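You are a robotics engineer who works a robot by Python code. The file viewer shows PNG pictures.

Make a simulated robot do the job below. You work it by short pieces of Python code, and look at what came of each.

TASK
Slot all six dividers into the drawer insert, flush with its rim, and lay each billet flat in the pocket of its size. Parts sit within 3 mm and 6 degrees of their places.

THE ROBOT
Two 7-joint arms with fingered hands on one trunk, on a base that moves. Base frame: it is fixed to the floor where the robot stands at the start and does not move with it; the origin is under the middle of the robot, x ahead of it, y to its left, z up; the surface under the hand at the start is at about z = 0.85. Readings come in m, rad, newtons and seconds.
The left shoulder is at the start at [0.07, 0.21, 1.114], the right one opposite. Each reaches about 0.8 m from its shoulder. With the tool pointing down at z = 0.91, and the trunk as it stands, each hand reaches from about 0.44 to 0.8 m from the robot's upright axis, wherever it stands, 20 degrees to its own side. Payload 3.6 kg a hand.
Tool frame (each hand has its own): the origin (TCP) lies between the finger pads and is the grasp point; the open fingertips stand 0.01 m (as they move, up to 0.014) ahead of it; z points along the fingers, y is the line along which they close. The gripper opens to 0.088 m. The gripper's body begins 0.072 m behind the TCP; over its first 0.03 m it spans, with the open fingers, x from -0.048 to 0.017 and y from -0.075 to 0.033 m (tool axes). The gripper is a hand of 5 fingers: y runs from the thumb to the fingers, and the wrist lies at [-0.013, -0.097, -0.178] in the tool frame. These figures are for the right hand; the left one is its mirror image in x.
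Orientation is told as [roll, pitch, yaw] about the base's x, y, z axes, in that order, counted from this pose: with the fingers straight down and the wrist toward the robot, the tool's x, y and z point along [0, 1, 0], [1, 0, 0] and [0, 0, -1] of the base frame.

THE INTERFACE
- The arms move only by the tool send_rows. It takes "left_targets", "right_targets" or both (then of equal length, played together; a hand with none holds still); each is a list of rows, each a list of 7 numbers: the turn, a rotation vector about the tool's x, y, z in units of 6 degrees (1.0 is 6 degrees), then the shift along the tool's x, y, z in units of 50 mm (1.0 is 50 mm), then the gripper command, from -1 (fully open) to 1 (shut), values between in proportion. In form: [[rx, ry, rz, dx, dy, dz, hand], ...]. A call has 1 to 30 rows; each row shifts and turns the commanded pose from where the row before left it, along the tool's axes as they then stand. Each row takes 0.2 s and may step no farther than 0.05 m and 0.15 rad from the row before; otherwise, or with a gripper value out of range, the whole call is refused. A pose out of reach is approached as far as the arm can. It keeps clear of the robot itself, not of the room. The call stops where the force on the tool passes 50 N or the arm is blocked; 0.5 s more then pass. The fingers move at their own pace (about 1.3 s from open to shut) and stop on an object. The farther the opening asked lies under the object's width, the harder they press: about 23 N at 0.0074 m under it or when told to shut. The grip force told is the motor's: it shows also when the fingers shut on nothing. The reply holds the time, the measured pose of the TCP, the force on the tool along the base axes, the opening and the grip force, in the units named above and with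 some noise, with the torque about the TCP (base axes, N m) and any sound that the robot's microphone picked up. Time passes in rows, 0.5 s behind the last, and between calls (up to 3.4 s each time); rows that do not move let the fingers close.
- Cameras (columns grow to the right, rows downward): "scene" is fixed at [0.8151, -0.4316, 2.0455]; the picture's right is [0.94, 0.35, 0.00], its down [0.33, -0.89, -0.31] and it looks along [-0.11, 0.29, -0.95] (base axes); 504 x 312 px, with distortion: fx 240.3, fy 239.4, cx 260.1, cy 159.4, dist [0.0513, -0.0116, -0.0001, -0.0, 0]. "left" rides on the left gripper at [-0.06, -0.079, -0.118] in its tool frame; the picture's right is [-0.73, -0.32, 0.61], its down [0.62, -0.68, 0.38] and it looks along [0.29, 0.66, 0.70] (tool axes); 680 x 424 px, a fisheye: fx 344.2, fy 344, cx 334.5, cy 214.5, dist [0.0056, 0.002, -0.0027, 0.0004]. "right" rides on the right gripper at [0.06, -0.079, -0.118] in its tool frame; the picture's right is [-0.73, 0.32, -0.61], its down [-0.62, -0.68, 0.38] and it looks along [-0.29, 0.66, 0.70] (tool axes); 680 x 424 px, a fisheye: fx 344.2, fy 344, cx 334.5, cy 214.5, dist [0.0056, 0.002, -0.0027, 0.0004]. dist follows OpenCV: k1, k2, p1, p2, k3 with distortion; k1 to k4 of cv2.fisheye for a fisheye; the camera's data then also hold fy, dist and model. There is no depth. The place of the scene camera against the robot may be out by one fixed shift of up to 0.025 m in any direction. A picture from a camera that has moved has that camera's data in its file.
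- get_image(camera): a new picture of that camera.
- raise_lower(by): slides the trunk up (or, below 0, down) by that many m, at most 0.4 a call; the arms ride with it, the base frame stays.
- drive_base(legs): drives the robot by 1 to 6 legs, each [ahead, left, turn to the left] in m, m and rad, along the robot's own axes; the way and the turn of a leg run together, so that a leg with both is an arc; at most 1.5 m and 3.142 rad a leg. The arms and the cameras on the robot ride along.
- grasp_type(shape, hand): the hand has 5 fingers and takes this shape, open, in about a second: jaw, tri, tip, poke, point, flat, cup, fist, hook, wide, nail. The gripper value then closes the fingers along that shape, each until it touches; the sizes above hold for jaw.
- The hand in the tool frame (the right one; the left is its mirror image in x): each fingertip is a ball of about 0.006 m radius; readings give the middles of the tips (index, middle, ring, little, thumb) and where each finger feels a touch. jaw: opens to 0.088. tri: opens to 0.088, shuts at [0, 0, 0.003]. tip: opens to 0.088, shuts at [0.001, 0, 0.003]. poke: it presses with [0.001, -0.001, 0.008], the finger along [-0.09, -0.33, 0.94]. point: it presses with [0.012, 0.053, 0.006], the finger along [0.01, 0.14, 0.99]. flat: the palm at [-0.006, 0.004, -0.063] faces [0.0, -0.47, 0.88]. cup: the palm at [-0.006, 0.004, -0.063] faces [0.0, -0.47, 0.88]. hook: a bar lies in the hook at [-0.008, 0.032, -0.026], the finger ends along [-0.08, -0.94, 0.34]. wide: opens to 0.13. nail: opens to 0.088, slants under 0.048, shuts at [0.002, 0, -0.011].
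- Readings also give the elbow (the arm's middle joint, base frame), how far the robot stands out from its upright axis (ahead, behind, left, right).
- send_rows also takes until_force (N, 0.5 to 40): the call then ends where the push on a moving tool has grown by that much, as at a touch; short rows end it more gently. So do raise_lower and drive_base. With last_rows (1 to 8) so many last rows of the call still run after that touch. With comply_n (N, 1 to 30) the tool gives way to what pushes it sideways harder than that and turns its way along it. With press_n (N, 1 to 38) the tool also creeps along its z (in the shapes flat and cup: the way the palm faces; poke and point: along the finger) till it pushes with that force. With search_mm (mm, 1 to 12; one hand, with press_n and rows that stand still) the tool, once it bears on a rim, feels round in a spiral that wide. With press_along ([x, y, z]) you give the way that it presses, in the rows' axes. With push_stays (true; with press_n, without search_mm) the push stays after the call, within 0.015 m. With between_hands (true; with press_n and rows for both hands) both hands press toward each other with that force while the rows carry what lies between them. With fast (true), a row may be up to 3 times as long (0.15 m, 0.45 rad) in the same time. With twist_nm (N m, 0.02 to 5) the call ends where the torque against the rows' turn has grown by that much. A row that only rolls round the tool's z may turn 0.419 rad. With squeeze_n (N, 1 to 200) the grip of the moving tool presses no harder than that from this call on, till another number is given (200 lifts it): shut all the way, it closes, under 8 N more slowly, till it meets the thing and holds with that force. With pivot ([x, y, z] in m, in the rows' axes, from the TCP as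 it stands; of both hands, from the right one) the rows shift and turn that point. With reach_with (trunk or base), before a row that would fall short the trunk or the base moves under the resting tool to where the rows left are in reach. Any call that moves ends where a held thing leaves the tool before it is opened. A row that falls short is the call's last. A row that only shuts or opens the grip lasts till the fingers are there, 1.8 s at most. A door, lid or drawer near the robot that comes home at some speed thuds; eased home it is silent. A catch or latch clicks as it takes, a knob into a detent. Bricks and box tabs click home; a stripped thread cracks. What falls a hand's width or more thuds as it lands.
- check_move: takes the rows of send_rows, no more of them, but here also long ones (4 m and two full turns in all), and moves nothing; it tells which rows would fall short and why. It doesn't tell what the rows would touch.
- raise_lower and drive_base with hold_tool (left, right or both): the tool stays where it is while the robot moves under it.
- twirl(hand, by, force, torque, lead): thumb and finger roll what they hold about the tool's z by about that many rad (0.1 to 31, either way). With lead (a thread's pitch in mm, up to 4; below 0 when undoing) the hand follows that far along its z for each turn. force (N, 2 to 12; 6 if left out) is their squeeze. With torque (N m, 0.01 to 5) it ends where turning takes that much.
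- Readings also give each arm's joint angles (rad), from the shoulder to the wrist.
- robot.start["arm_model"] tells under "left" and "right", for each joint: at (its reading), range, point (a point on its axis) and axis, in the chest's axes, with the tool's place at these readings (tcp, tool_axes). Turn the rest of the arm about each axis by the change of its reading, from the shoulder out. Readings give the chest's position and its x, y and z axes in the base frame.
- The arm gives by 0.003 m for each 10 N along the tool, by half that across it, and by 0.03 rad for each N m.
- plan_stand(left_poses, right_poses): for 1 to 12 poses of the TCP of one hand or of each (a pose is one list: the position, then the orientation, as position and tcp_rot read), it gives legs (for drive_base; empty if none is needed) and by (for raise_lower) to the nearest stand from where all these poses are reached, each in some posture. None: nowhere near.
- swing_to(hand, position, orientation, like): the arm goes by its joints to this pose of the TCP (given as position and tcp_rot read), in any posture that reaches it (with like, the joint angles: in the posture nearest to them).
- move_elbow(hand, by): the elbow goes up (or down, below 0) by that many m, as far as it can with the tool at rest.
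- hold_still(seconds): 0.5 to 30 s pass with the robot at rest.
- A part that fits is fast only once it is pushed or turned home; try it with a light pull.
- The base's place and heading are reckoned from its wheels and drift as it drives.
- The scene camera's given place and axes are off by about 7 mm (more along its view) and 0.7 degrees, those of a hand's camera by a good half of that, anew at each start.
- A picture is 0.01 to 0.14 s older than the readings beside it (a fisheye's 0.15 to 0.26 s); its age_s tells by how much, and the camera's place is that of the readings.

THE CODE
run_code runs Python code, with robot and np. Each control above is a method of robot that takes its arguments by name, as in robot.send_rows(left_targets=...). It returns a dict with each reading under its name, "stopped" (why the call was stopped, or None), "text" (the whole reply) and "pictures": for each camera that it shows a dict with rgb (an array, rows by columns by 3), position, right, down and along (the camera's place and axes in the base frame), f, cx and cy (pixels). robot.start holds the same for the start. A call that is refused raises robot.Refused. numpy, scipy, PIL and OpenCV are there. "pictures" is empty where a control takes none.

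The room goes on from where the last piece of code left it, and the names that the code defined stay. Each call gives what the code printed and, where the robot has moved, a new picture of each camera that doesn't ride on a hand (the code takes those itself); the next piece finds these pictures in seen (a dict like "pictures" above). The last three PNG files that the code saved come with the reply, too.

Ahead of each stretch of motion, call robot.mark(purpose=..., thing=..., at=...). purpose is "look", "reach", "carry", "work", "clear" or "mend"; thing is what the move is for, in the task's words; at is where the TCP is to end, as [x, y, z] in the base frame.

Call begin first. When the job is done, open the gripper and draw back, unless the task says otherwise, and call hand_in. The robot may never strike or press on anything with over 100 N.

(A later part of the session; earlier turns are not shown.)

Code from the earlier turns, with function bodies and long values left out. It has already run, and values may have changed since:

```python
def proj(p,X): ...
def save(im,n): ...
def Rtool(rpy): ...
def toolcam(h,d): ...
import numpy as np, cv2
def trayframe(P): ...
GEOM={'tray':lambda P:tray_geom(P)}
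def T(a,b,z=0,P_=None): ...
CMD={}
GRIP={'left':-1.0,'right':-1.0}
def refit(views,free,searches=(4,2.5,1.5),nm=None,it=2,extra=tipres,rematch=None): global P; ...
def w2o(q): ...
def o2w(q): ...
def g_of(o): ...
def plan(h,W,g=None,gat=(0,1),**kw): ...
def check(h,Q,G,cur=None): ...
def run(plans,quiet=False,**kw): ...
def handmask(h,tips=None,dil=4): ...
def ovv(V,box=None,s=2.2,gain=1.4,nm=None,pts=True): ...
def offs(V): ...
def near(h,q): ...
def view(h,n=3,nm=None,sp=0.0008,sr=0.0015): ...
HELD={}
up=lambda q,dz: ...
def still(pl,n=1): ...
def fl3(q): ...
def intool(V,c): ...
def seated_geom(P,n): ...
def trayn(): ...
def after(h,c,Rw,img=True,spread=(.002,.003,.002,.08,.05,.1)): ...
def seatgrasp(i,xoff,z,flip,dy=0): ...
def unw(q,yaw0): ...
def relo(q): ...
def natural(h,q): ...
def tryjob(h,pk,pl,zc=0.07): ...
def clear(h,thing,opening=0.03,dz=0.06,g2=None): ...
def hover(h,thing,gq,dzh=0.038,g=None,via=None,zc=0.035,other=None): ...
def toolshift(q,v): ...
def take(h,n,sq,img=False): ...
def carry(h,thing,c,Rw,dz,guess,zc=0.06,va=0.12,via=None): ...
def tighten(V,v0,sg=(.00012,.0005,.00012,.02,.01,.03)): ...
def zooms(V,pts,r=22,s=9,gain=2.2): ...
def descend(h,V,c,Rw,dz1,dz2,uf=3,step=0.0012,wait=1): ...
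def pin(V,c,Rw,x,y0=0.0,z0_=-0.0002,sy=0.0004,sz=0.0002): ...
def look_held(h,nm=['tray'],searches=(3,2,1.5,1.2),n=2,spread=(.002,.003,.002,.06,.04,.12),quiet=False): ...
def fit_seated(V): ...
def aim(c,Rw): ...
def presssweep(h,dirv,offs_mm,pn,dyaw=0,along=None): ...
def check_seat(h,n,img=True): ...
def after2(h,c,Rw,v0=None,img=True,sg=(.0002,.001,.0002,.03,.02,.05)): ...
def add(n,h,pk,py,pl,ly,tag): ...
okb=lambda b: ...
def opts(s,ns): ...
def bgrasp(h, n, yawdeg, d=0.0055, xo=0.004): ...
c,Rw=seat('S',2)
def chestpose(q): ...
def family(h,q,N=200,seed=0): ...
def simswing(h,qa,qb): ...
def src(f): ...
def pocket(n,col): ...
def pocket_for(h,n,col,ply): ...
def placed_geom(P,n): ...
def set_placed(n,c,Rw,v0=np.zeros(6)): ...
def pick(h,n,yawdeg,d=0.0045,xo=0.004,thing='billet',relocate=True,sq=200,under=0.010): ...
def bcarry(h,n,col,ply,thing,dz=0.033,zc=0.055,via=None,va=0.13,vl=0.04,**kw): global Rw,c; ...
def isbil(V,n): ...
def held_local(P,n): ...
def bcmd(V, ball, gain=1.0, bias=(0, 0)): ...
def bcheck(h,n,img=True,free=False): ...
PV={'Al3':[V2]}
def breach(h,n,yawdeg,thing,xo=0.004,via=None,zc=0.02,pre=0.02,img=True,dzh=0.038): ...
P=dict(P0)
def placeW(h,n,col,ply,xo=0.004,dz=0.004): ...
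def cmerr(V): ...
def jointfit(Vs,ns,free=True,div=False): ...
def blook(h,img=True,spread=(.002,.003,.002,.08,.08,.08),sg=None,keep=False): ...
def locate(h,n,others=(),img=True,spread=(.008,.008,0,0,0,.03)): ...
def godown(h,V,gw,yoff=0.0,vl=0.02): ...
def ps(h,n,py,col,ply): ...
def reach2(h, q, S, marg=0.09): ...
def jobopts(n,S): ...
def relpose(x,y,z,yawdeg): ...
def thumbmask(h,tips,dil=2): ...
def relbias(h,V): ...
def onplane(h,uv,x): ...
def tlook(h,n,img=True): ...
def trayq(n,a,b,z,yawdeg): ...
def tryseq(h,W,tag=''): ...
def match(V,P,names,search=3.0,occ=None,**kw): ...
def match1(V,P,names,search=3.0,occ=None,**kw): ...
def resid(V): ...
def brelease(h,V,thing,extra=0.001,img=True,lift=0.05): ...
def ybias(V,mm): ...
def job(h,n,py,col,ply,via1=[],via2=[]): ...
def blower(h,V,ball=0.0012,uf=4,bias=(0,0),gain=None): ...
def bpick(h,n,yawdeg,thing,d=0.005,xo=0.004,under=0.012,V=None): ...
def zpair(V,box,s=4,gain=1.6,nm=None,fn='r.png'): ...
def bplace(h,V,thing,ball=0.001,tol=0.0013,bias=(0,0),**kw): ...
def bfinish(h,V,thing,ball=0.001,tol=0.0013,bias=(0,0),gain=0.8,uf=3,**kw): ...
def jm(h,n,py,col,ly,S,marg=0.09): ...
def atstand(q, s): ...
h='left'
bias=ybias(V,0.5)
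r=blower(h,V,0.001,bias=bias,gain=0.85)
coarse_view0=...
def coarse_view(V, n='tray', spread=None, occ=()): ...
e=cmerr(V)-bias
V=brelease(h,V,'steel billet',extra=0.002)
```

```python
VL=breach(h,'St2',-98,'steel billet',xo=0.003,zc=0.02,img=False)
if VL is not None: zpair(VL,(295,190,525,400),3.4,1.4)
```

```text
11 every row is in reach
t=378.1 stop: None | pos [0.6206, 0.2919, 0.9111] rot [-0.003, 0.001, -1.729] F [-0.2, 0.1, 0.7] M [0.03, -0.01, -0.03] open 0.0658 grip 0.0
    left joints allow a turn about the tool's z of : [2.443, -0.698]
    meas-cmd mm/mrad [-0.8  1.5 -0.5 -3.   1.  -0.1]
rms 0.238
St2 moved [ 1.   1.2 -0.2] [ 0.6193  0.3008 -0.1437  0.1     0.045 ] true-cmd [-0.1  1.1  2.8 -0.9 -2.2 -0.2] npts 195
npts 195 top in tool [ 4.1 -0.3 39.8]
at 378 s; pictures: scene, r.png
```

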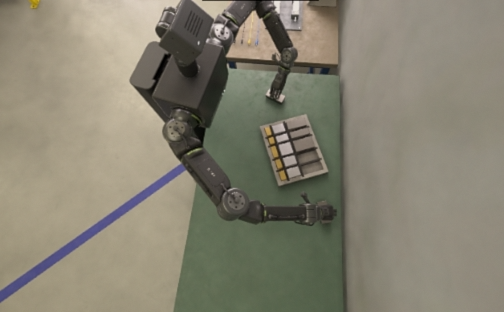

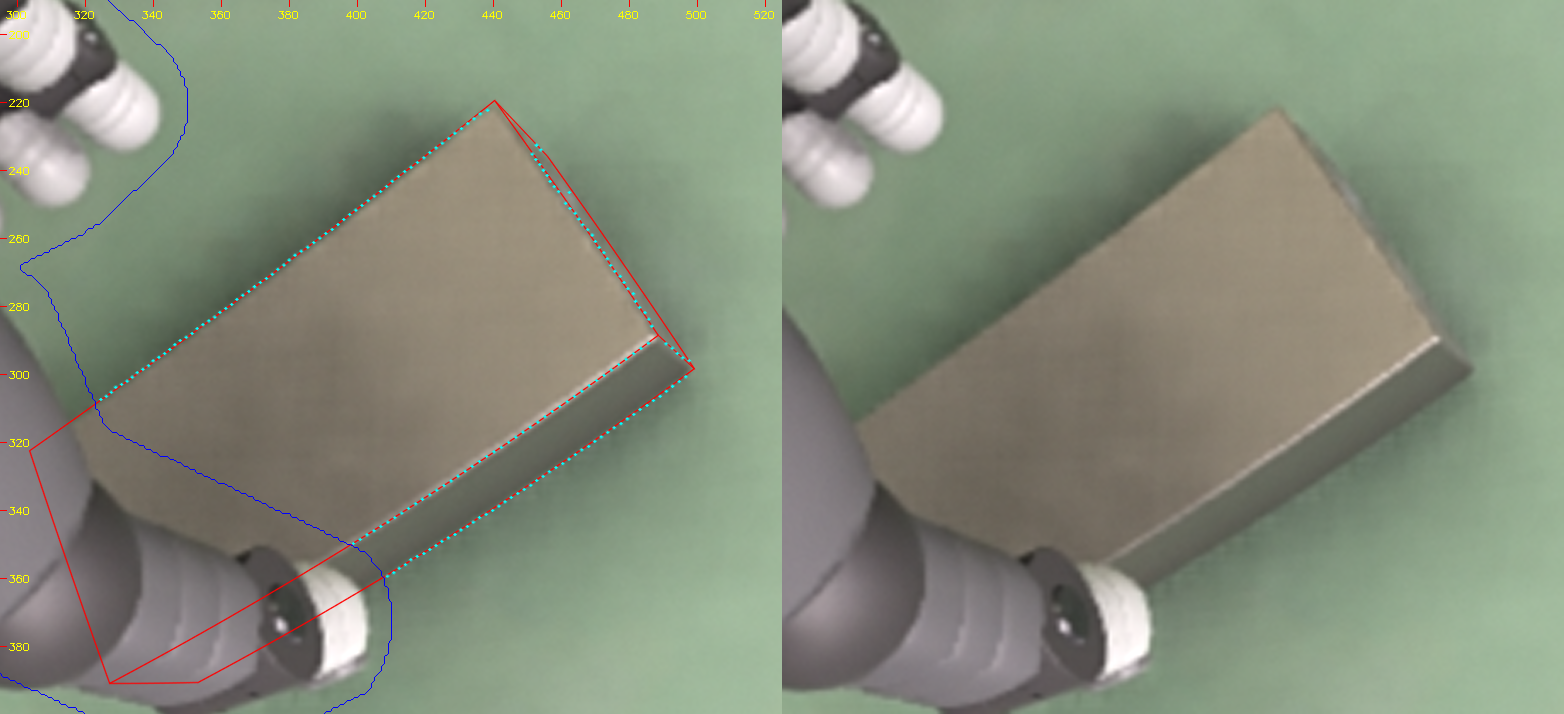

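```python
def godown(h,V,gw,yoff=0.0,vl=0.02):
    o=offs(V).copy();mc=o2w(V['meas'])[:3]-o2w(V['cmd'])[:3];o[2]=np.clip(o[2],mc[2]-0.001,mc[2]+0.001);o[:3]-=0.5*mc
    tg=near(h,w2o(toolshift(gw,[0,yoff,0])-o))
    return run({h:still(plan(h,[up(tg,0.02),tg],vl=vl,rnd=0.01))})
ok=bpick(h,'St2',-98,'steel billet',d=0.006,xo=0.003,under=0.024,V=VL);print(ok)
V=look_held(h,[],spread=(.001,.002,.001,.02,.02,.03));zpair(V,(260,160,510,400),3.2,1.5,['held'])
```

```text
t=380.1 stop: None | pos [0.6219, 0.2918, 0.8706] rot [-0.003, 0.003, -1.729] F [-0.4, -0.5, 0.1] M [-0.01, 0.04, -0.02] open 0.0658 grip 0.1
    left joints allow a turn about the tool's z of : [2.618, -0.698]
    meas-cmd mm/mrad [-0.2  0.6 -0.7 -3.9  0.8 -0.1]
rms 0.382
in tool [ 5.   1.1 20.1]
t=381.6 stop: None | pos [0.6221, 0.2919, 0.8706] rot [-0.001, 0.001, -1.732] F [-1.5, 0.1, 0.8] M [0.04, 0.02, -0.07] open 0.0344 grip 23.1
    left_mean force : [-0.4, -0.07, 0.17]
    left_touch : [[-0.0048, 0.0229, 0.0022], [0.0099, 0.0214, 0.004], [0.0227, 0.0219, -0.0005], None, [-0.0007, -0.0223, 0.0023]]
    right_mean force : [-0.17, -0.04, -0.19]
    left joints allow a turn about the tool's z of : [2.618, -0.698]
    meas-cmd mm/mrad [ 0.   0.7 -0.7 -1.9 -1.2 -3.1]
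rms 0.277
held [  4.5  -0.8  20.2   2.7  -4.4 -16. ] true-cmd [-1.   0.3  0.2 -2.8  0.9 -3.3]
True
rms 0.28
held [  4.5  -0.8  20.2   2.9  -5.3 -15.6] true-cmd [-1.   0.3  0.2 -2.8  0.9 -3.3]
at 382 s; pictures: scene, r.png
```

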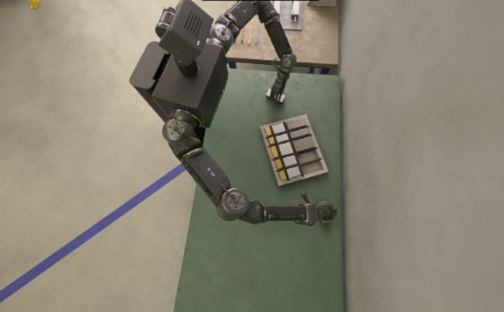

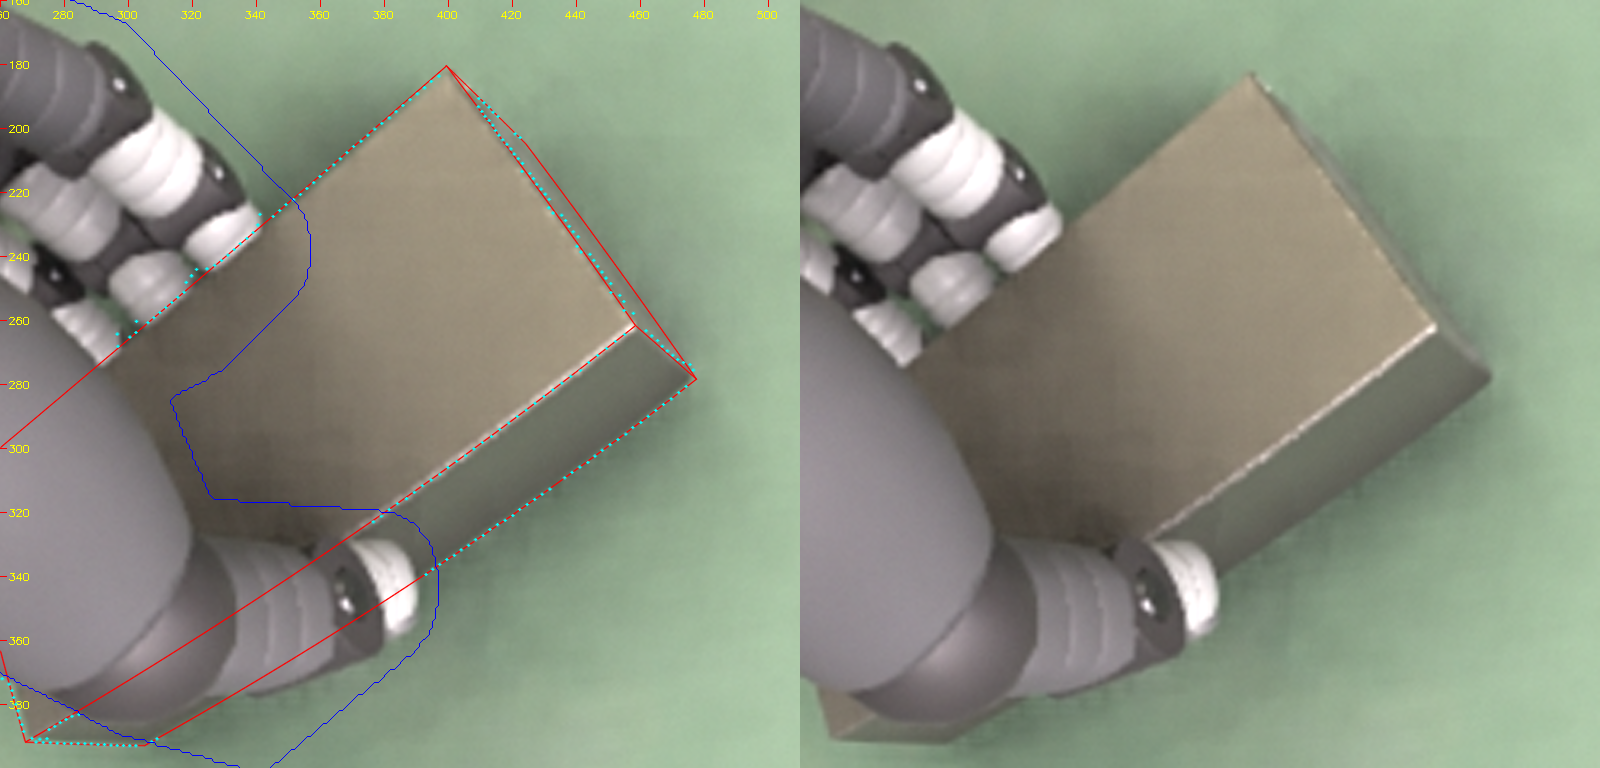

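```python
HELD[h]['v']=P[V['hold']].copy();HELD[h]['v'][2]+=0.001;HELD[h]['v'][3:5]=0
r=bcarry(h,'St2',3,-53,'steel billet',dz=0.041,zc=0.064,vl=0.033,va=0.11)
if r:
    V=blook(h,img=True,keep=True,sg=[.001,.002,.0015,.03,.04,.04]);zpair(V,(255,160,505,410),2.8,1.6,['held'],'l.png')
```

```text
17 every row is in reach
t=386.0 stop: None | pos [0.8916, 0.0078, 0.9177] rot [-0.002, 0.008, -0.951] F [0.3, -0.3, -8.8] M [-0.01, -0.01, 0.0] open 0.0327 grip 22.6
    left_touch : [[-0.0033, 0.0231, 0.0044], [0.0098, 0.0224, 0.0037], [0.0236, 0.0217, -0.0004], None, [-0.0001, -0.0231, 0.0033]]
    left joints allow a turn about the tool's z of : [1.047, -2.269]
    meas-cmd mm/mrad [-0.5 -0.4  0.6 -2.   8.   3.1]
rms 0.766
rms 0.302
held [  4.4  -0.8  21.9 -11.1 -37.6 -36.3] true-cmd [-0.6 -2.4 -1.7  0.6  3.4  1.4] npts 191
rel mm [-2.07 -1.45 38.56] rot mrad [-7.4 37.  22.2] worst corner xy [2.62 2.56] corner z [40.6 40.3 36.9 36.5] balls over rim [34.4 34.4 38.8 48.4 35.3]
at 386 s; pictures: scene, r.png, l.png
```

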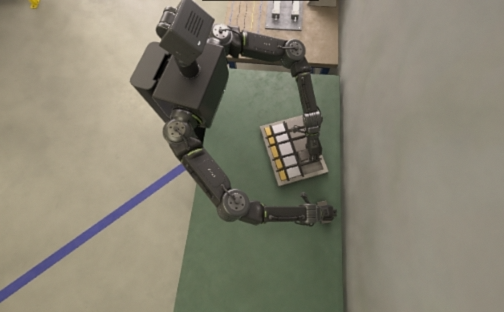

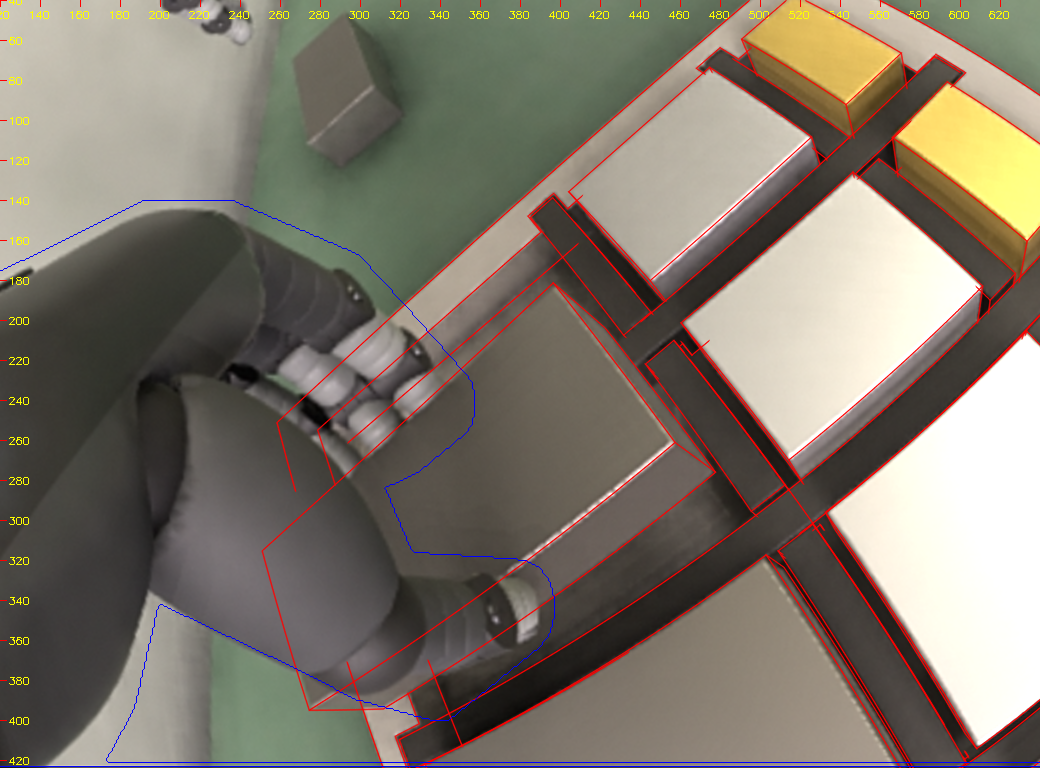

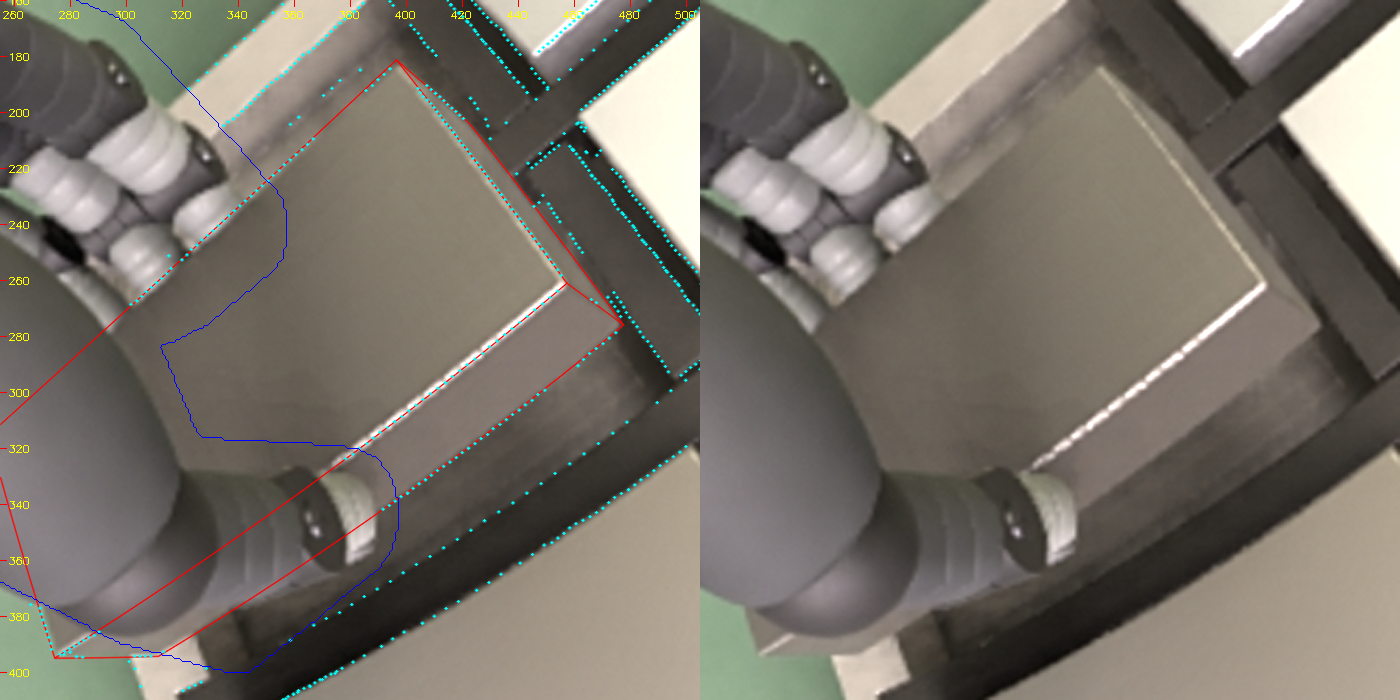

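```python
bias=ybias(V,0.5)
r=blower(h,V,0.0006,bias=bias,gain=0.85);V=blook(h,keep=True,sg=[.0003,.0008,.0005,.01,.01,.02]);e=cmerr(V)-bias;print(e*1000)
if not r['stopped'] and np.linalg.norm(e)<0.0012 and V['rel'][0][2]<0.0072 and abs(V['rel'][1][2])<0.025:
    V=brelease(h,V,'steel billet',extra=0.001);jointfit([V],['St2','St3'],free=False)
```

```text
t=388.1 stop: None | pos [0.8925, 0.0097, 0.883] rot [0.004, 0.006, -0.972] F [-0.3, 1.2, -9.1] M [-0.06, 0.01, -0.02] open 0.0327 grip 23.0
    left_touch : [[-0.0044, 0.0233, 0.0046], [0.01, 0.0215, 0.0045], [0.0229, 0.0214, -0.0003], None, [0.0002, -0.0224, 0.0031]]
    left joints allow a turn about the tool's z of : [1.047, 0.0]
    meas-cmd mm/mrad [-0.3 -0.1 -0.3  4.   6.   1. ]
rms 1.108
rms 0.516
held [  4.4  -0.6  22.1 -13.  -38.6 -36.9] true-cmd [  1.3  -1.6  -0.2  -7.7   3.3 -11.4] npts 168
rel mm [ 1.32 -1.44  5.98] rot mrad [-8.5 46.4 -8.9] worst corner xy [1.57 1.9 ] corner z [8.5 8.1 3.9 3.5] balls over rim [ 2.1  2.   6.3 15.7  3. ]
[ 1.6986 -0.8784]
at 388 s; pictures: scene, r.png
```

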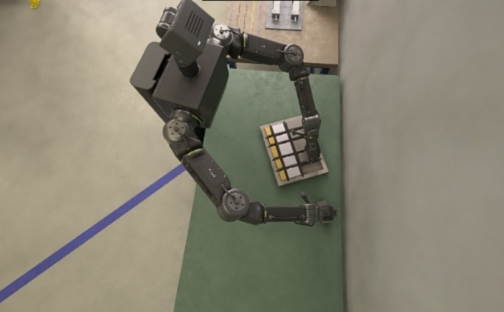

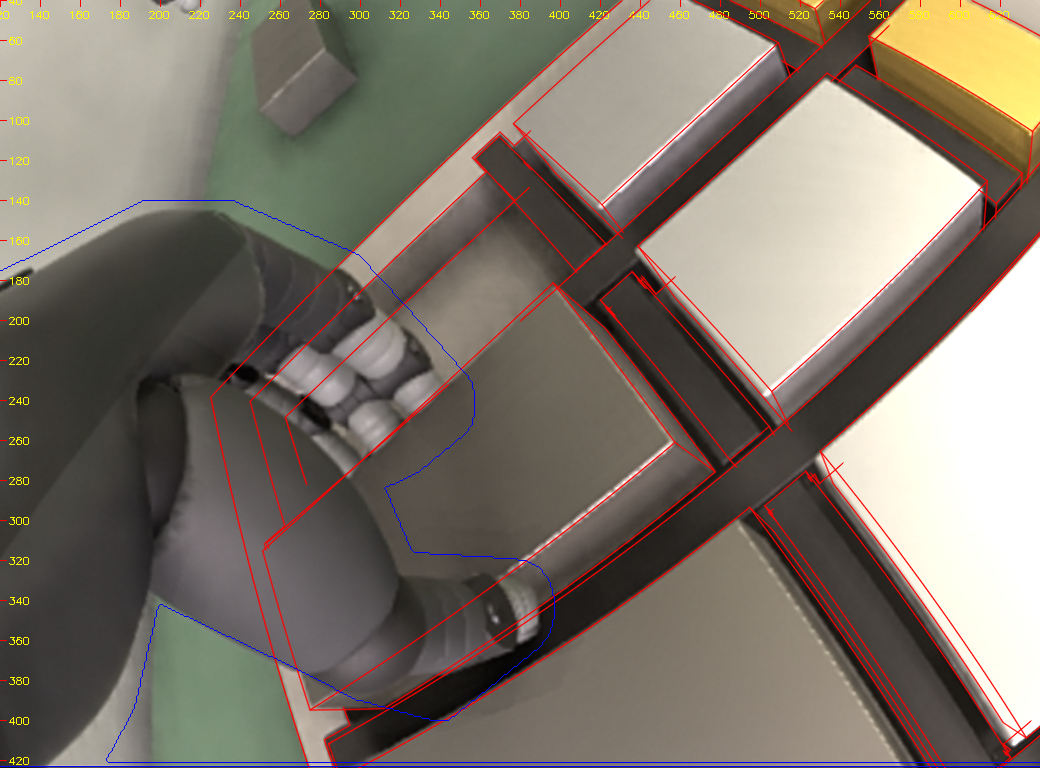

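```python
def coarse_view(V,n='tray',spread=(.004,.004,.004,.007,.007,.008),occ=()):
    nm=[x for x in V['names'] if x not in occ];geo=dict(V.get('geom',GEOM));g0=V.get('geom')
    EB=[geo[x](P) for x in nm];geo['all']=lambda P,E=np.vstack([e for e,b in EB]),B=sum([b for e,b in EB],[]):(E,B)
    V['geom']=geo
    try: coarse_view0(V,'all',spread,occ)
    finally:
        if g0 is None: del V['geom']
        else: V['geom']=g0
HELD[h]['v']=np.array([4.4,-0.8,22.0,-11,-38,-36])/1000
V=blook(h,keep=True,sg=[.0003,.0008,.0005,.01,.01,.02]);e=cmerr(V)-bias;print(e*1000);resid(V)
```

```text
rms 0.293
held [  4.4  -0.6  22.2 -13.1 -38.5 -36.9] true-cmd [-0.6 -2.   0.8  8.3  3.4  1.8] npts 169
rel mm [-0.13 -0.53  7.05] rot mrad [-9.3 30.3  4.2] worst corner xy [0.25 0.74] corner z [8.8 8.4 5.7 5.3] balls over rim [ 3.1  3.2  7.7 17.3  4. ]
[0.1193 0.045 ]
tray 155 0.35 0.2 | sL1 120 0.32 0.21 | sL2 230 0.52 0.34 | sSC 12 0.51 0.33 | sSD 54 0.26 0.11 | sSA 64 0.49 0.45 | sAl3 189 1.69 0.18 | sAl4 142 0.68 0.27 | sAl2 234 0.62 0.19 | sBr5 18 0.21 0.17 | sBr3 156 0.53 0.18 | sBr4 101 0.54 0.2 | sSt3 134 0.93 0.23 | held 169 0.64 0.13 |
at 388 s; pictures: r.png
```

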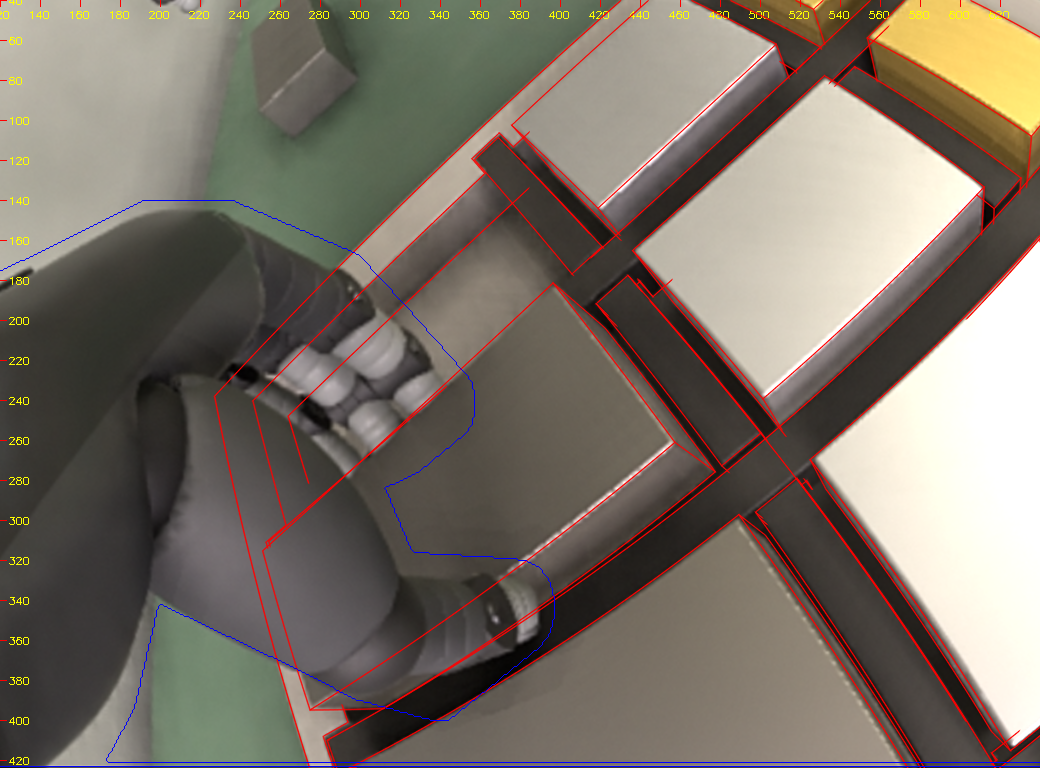

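```python
def brelease(h,V,thing,extra=0.001,img=True,lift=0.05,down=0.0):
    n=HELD[h]['n'];w=abs(HELD[h]['Rn'][1,0])*P[n][3]+abs(HELD[h]['Rn'][1,1])*P[n][4]
    q=up(CMD[h],-down);g1=g_of(w+extra)
    robot.mark(purpose='clear',thing=thing,at=fl3(up(q,lift)))
    Q=np.array([q,q,q,up(q,0.005),up(q,0.014),up(q,lift*0.7),up(q,lift),up(q,lift)]);G=np.full(len(Q),g1)
    if down: Q=np.vstack([q,Q]);G=np.r_[GRIP[h],G]
    r=run({h:(Q,G)});HELD.pop(h)
    d,rv=V['rel'];set_placed(n,c,Rw,[d[0],d[1],0,0,0,rv[2]])
    V2=bcheck(h,n,img);PV.setdefault(n,[]).append(V2);print('a,b',(trayframe(P)[1].T@Rw@P['s'+n][:3]*1000).round(1));return V2
V=brelease(h,V,'steel billet',extra=0.001,down=0.0013);jointfit([V],['St2','St3'],free=False)
```

```text
t=390.8 stop: None | pos [0.8932, 0.0093, 0.9334] rot [0.005, 0.004, -0.972] F [0.4, 0.2, -0.8] M [0.02, -0.01, -0.02] open 0.0465 grip 0.1
    left joints allow a turn about the tool's z of : [1.047, -2.269]
    meas-cmd mm/mrad [ 0.4 -0.5  1.4  5.   4.   1. ]
rms 0.356
rms 0.33
sSt2 [  1.2   0.5   0.   -0.5  -0.6 -14.2] npts 134 tips [[-0.0047, 0.029, 0.0028], [0.0104, 0.0289, 0.0029], [0.0229, 0.0298, -0.0002], [0.035, 0.0311, -0.0107], [0.0001, -0.0298, 0.0027]]
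a,b [-0.5  1.2  0. ]
rms 0.3
sSt2 [  1.2   0.6   0.   -0.4  -0.6 -13.7] [135]
sSt3 [-0.4 -1.   0.  -0.1 -0.3  7.1] [111]
at 391 s; pictures: scene, l.png
```

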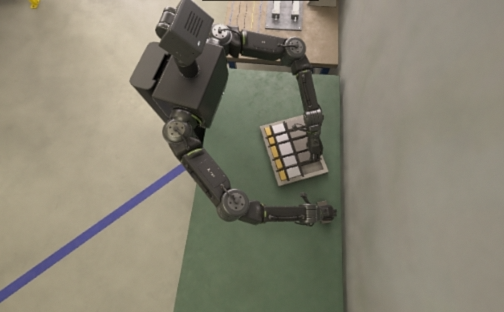

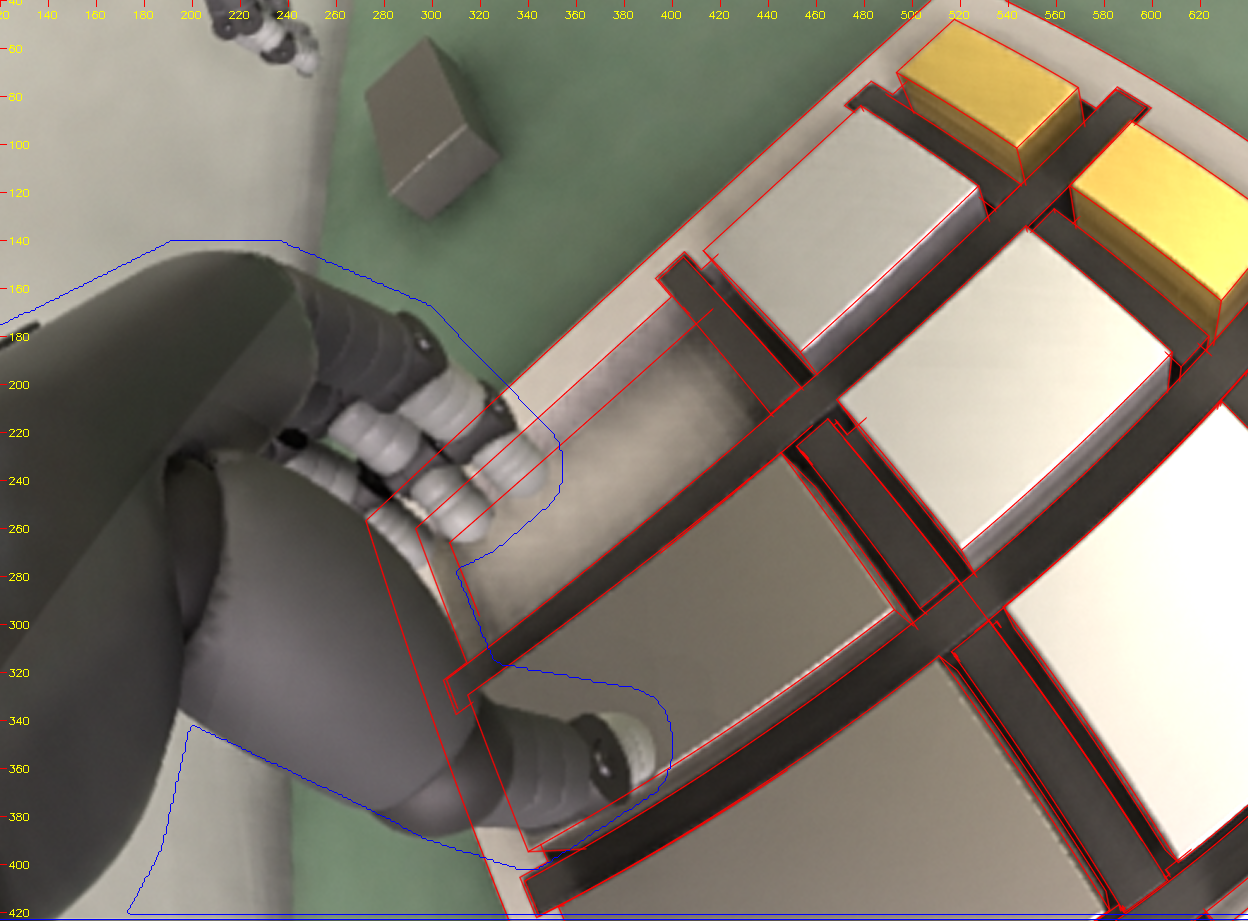

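```python
def viewscore(h,q,mask):
    tc=toolcam(h,P['cam_'+h]);R=Rtool(q[3:]);X=np.array([T(a,b,0.025) for a in np.linspace(0,0.335,7) for b in np.linspace(0,0.259,6)])
    Xt=(X-q[:3])@R;uv=proj(tc,Xt);ok=(uv[:,0]>8)&(uv[:,0]<672)&(uv[:,1]>8)&(uv[:,1]<416)&(np.hypot(uv[:,0]-340,uv[:,1]-212)<345)&((Xt-tc['position'])@tc['along']>0)
    ok[ok]&=~mask[uv[ok,1].astype(int),uv[ok,0].astype(int)];return ok.mean(),np.linalg.norm(Xt-tc['position'],axis=1).mean()
mk=handmask('left',robot.start['left_fingertips']);best=[]
for x in np.arange(0.58,0.86,0.04):
    for y in np.arange(0.24,0.37,0.04):
        for z in (0.98,1.02,1.06):
            for yw in (-40,-55,-70,-85):
                q=np.array([x,y,z,0,0,np.radians(yw)]);s,d=viewscore('left',q,mk);best.append((round(s,2),round(-d,3),round(x,2),round(y,2),z,yw))
best.sort(reverse=True);print(best[:12])
for b_ in best[:12]:
    tg=natural('left',w2o(np.array([b_[2],b_[3],b_[4],0,0,np.radians(b_[5])])));pr=still(plan('left',[tg],-1,(0,0.7)));ck=check('left',*pr)
    if ck.startswith('every'): break
print(b_,ck)
if ck.startswith('every') and b_[0]>0.8:
    robot.mark(purpose='clear',thing='drawer insert',at=fl3(tg));r=run({'left':pr})
    Vl=view('left',4,trayn(),0.003,0.006);coarse_view(Vl);refit([Vl],[Vl['id']],(3,2,1.5),extra=None);save(ovv(Vl,(200,0,680,424),2.6,1.2,pts=False),'l.png')
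```

```text
[(np.float64(1.0), np.float64(-0.382), np.float64(0.78), np.float64(0.24), 1.02, -55), (np.float64(1.0), np.float64(-0.409), np.float64(0.86), np.float64(0.24), 1.06, -70), (np.float64(1.0), np.float64(-0.41), np.float64(0.82), np.float64(0.28), 1.02, -70), (np.float64(1.0), np.float64(-0.411), np.float64(0.78), np.float64(0.24), 1.06, -55), (np.float64(1.0), np.float64(-0.413), np.float64(0.74), np.float64(0.24), 1.06, -40), (np.float64(1.0), np.float64(-0.43), np.float64(0.7), np.float64(0.24), 1.06, -40), (np.float64(1.0), np.float64(-0.433), np.float64(0.86), np.float64(0.28), 1.06, -70), (np.float64(1.0), np.float64(-0.433), np.float64(0.78), np.float64(0.28), 1.06, -55), (np.float64(1.0), np.float64(-0.437), np.float64(0.82), np.float64(0.28), 1.06, -70), (np.float64(1.0), np.float64(-0.438), np.float64(0.82), np.float64(0.32), 1.02, -70), (np.float64(1.0), np.float64(-0.445), np.float64(0.74), np.float64(0.28), 1.06, -55), (np.float64(1.0), np.float64(-0.46), np.float64(0.86), np.float64(0.32), 1.06, -70)]
(np.float64(1.0), np.float64(-0.382), np.float64(0.78), np.float64(0.24), 1.02, -55) every row is in reach
t=393.6 stop: None | pos [0.7851, 0.2285, 1.0193] rot [0.002, 0.002, -0.978] F [-0.8, 0.0, -0.9] M [0.01, 0.01, 0.01] open 0.0824 grip 0.2
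    left joints allow a turn about the tool's z of : [1.745, -2.967]
    meas-cmd mm/mrad [ 0.   0.5 -0.7  2.   2.  -3.5]
rms 0.259
at 394 s; pictures: scene, l.png
```

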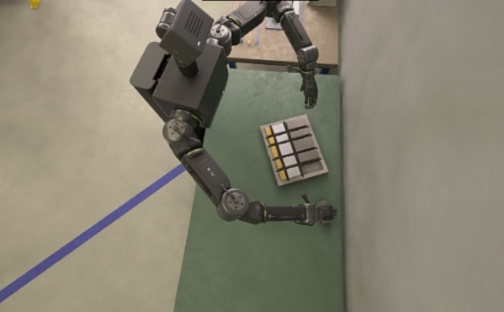

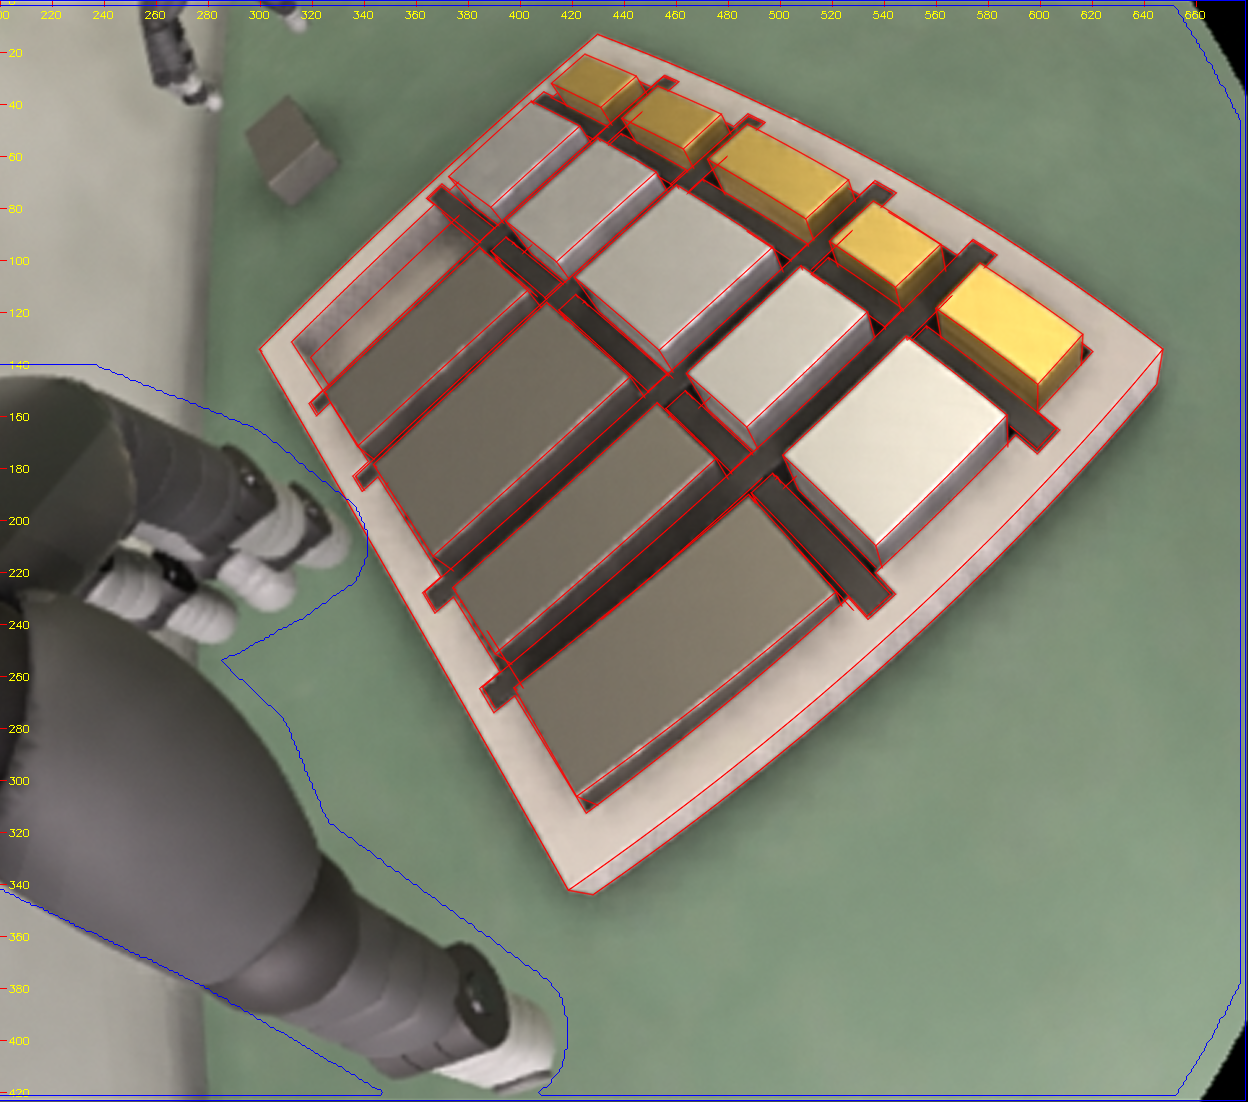

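```python
h='right';VR=locate(h,'St5',img=False,spread=(.003,.003,0,0,0,.015));zpair(VR,(180,175,380,360),4,1.8)
job('right','St5',29,4,-53)
```

```text
rms 0.195
St5 moved [0.5 0.3 2.8] [ 1.0481 -0.2145 -1.0567  0.1     0.045 ] true-cmd [ 0.2 -1.7 -2.7 -0.1 -1.3  2.6] npts 141
St5 [np.float64(0.694), np.float64(-0.27), 25] [np.float64(0.598), np.float64(-0.071), -58]
 7 every row is in reach
at 394 s; pictures: scene, r.png
```

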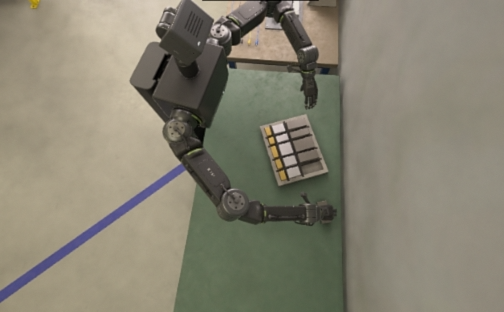

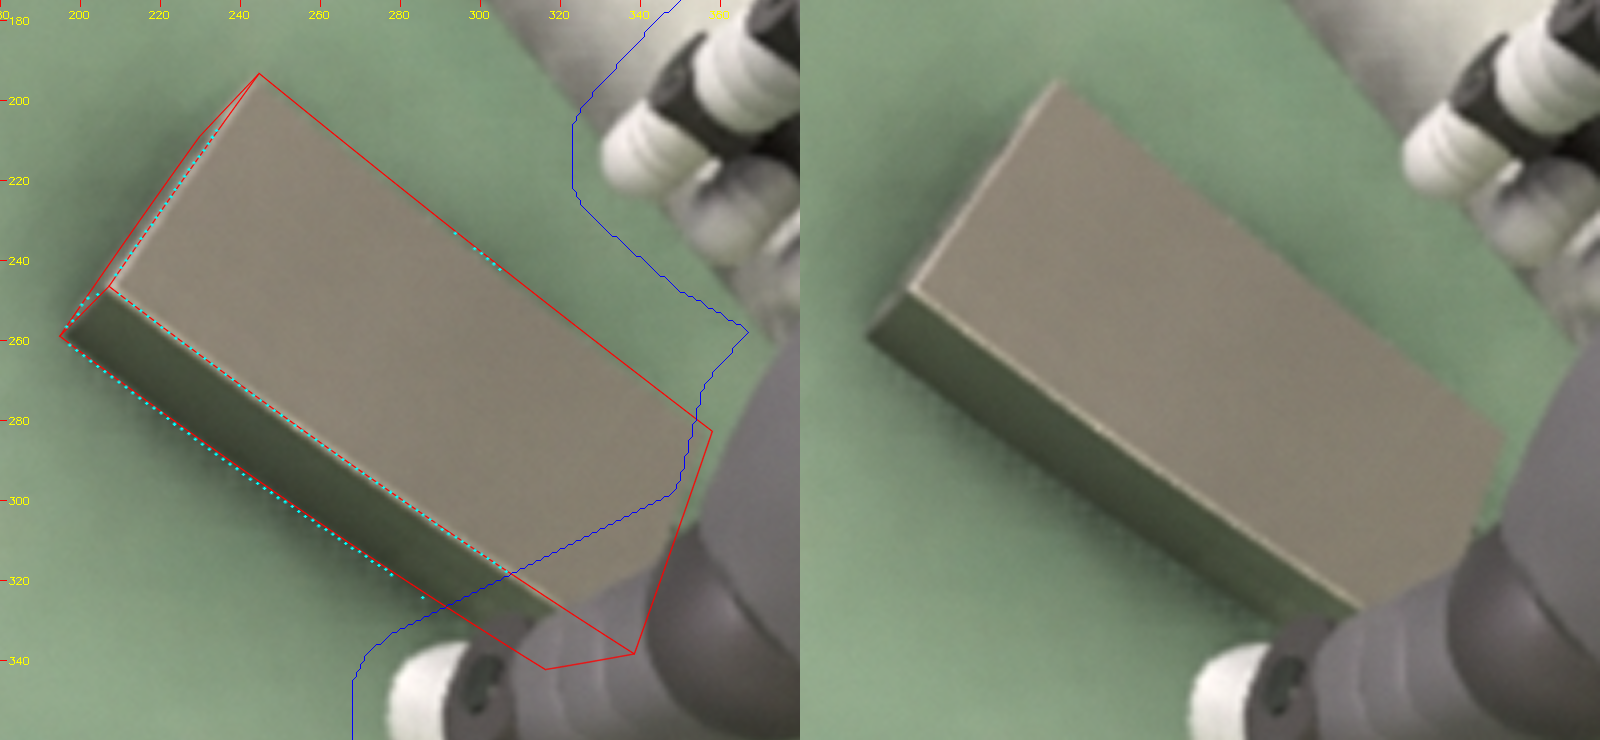

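```python
def godown(h,V,gw,yoff=0.0,vl=0.02):
    o=offs(V).copy();mc=o2w(V['meas'])[:3]-o2w(V['cmd'])[:3];o[2]=np.clip(o[2],mc[2]-0.001,mc[2]+0.001);o[:3]-=0.5*mc
    tg=near(h,w2o(toolshift(gw,[0,yoff,0])-o))
    return run({h:still(plan(h,[up(tg,0.03),tg],vl=0.016,rnd=0.012))})
ok=bpick(h,'St5',29,'steel billet',d=0.006,xo=0.003,under=0.024,V=VR);print(ok)
if h in HELD:
    V=look_held(h,[],spread=(.001,.002,.001,.02,.02,.03));zpair(V,(170,150,420,400),3.2,1.8,['held'])
```

```text
t=395.3 stop: None | pos [1.0465, -0.2262, 0.8722] rot [0.0, 0.001, 0.494] F [0.2, 0.0, -0.2] M [0.06, 0.01, -0.01] open 0.0665 grip 0.0
    right joints allow a turn about the tool's z of : [0.0, 0.0]
    meas-cmd mm/mrad [ 1.  -0.1 -1.4 -0.1 -0.3 -2.9]
rms 0.23
in tool [-2.  -1.3 21.2]
t=396.7 stop: None | pos [1.0462, -0.2266, 0.872] rot [0.0, 0.003, 0.496] F [-1.0, -1.0, -0.1] M [0.0, 0.01, 0.11] open 0.0333 grip 23.3
    left_mean force : [0.2, -0.06, 0.24]
    right_mean force : [0.12, -0.11, 0.01]
    right_touch : [[0.006, 0.0212, 0.004], [-0.0093, 0.0207, 0.0039], [-0.0234, 0.0207, 0.0012], None, [0.0002, -0.0235, 0.0035]]
    right joints allow a turn about the tool's z of : [0.0, 0.0]
    meas-cmd mm/mrad [ 0.7 -0.5 -1.6 -0.1  1.7 -0.9]
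rms 0.173
held [-2.  -1.5 20.7  6.1  6.9  7.9] true-cmd [ 1.4 -2.3 -1.6 -2.9  0.   0.1]
True
rms 0.191
held [-1.9 -1.6 20.6  6.4  9.   7. ] true-cmd [ 1.4 -2.3 -1.6 -2.9  0.   0.1]
at 397 s; pictures: scene, r.png
```

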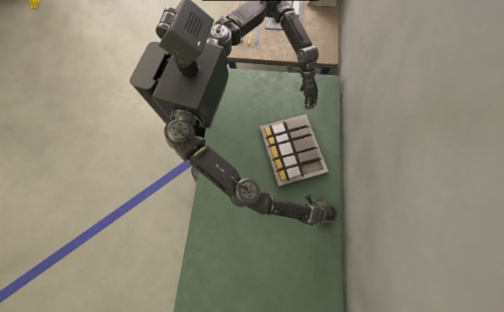

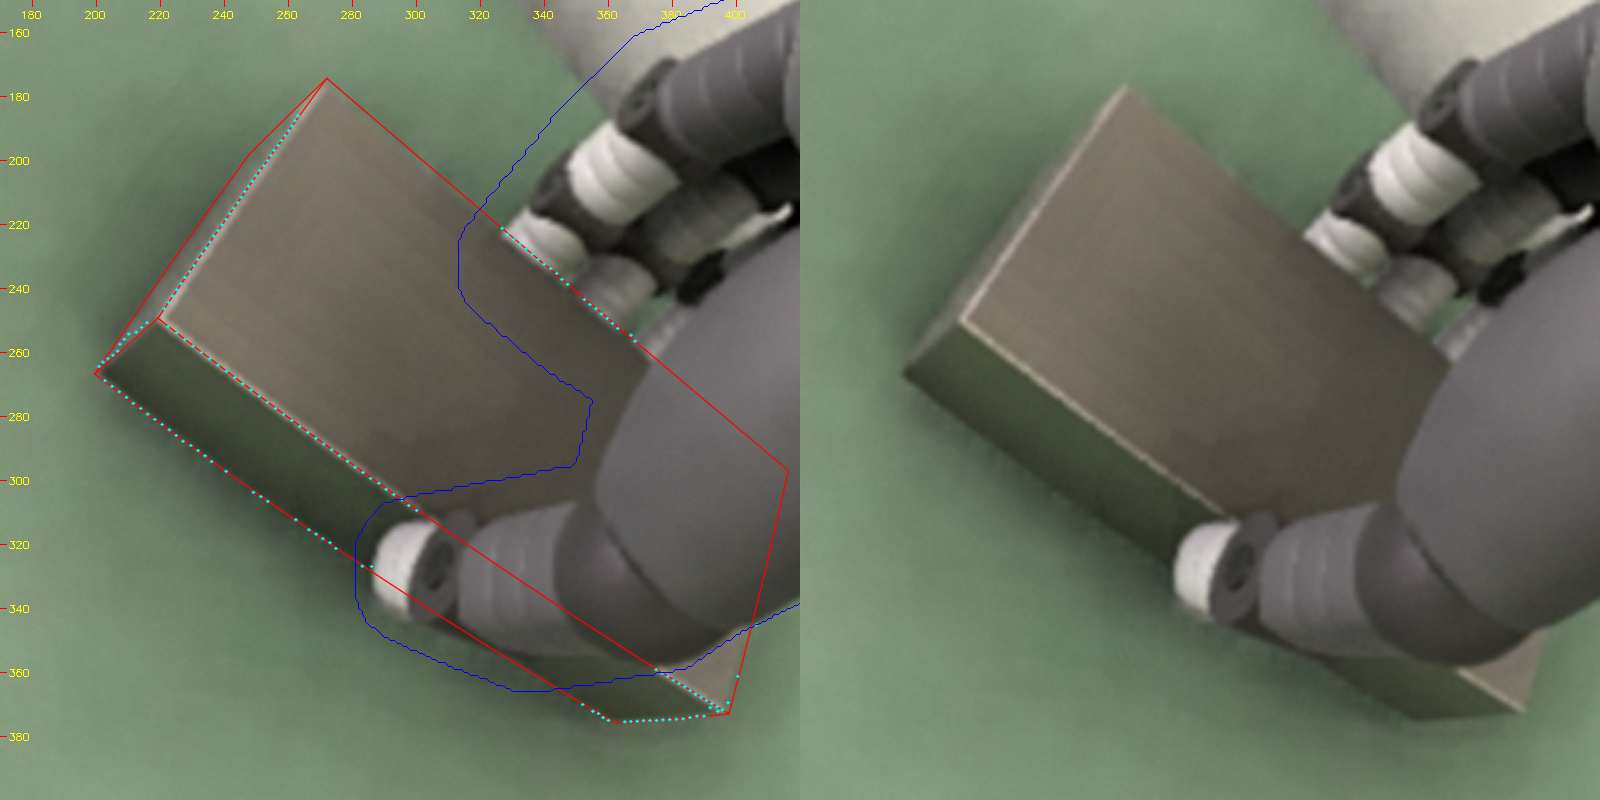

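```python
HELD[h]['v']=P[V['hold']].copy();HELD[h]['v'][2]+=0.001;HELD[h]['v'][3:5]=0
r=bcarry(h,'St5',4,-53,'steel billet',dz=0.041,zc=0.064,vl=0.03,va=0.11)
if r:
    print(r['right_joint angles']);V=blook(h,img=True,keep=True,sg=[.001,.002,.0015,.03,.04,.04]);zpair(V,(170,150,420,400),2.8,1.8,['held'],'l.png')
```

```text
18 every row is in reach
t=401.4 stop: None | pos [0.934, -0.0372, 0.9163] rot [0.005, 0.002, -0.926] F [0.0, 1.0, -8.2] M [0.04, 0.0, -0.02] open 0.0314 grip 23.1
    right_touch : [[0.0059, 0.0216, 0.0043], [-0.009, 0.0207, 0.0036], [-0.0226, 0.0217, 0.0013], None, [-0.0003, -0.0238, 0.0033]]
    right joints allow a turn about the tool's z of : [0.349, -1.571]
    meas-cmd mm/mrad [ 0.2  0.7 -1.3  5.   2.   5.5]
[1.58, 0.052, -2.182, 1.183, 1.258, -1.379, 2.269]
rms 0.253
held [-1.4 -1.4 22.2 -6.7  8.4 19.6] true-cmd [-0.8 -0.9 -2.6 -0.2  3.2  3.1] npts 204
rel mm [ 0.74  0.39 37.78] rot mrad [ 3.5  8.2 -9.5] worst corner xy [0.96 0.86] corner z [38.1 38.3 37.3 37.4] balls over rim [34.1 33.5 36.3 48.3 35.2]
at 401 s; pictures: scene, r.png, l.png
```

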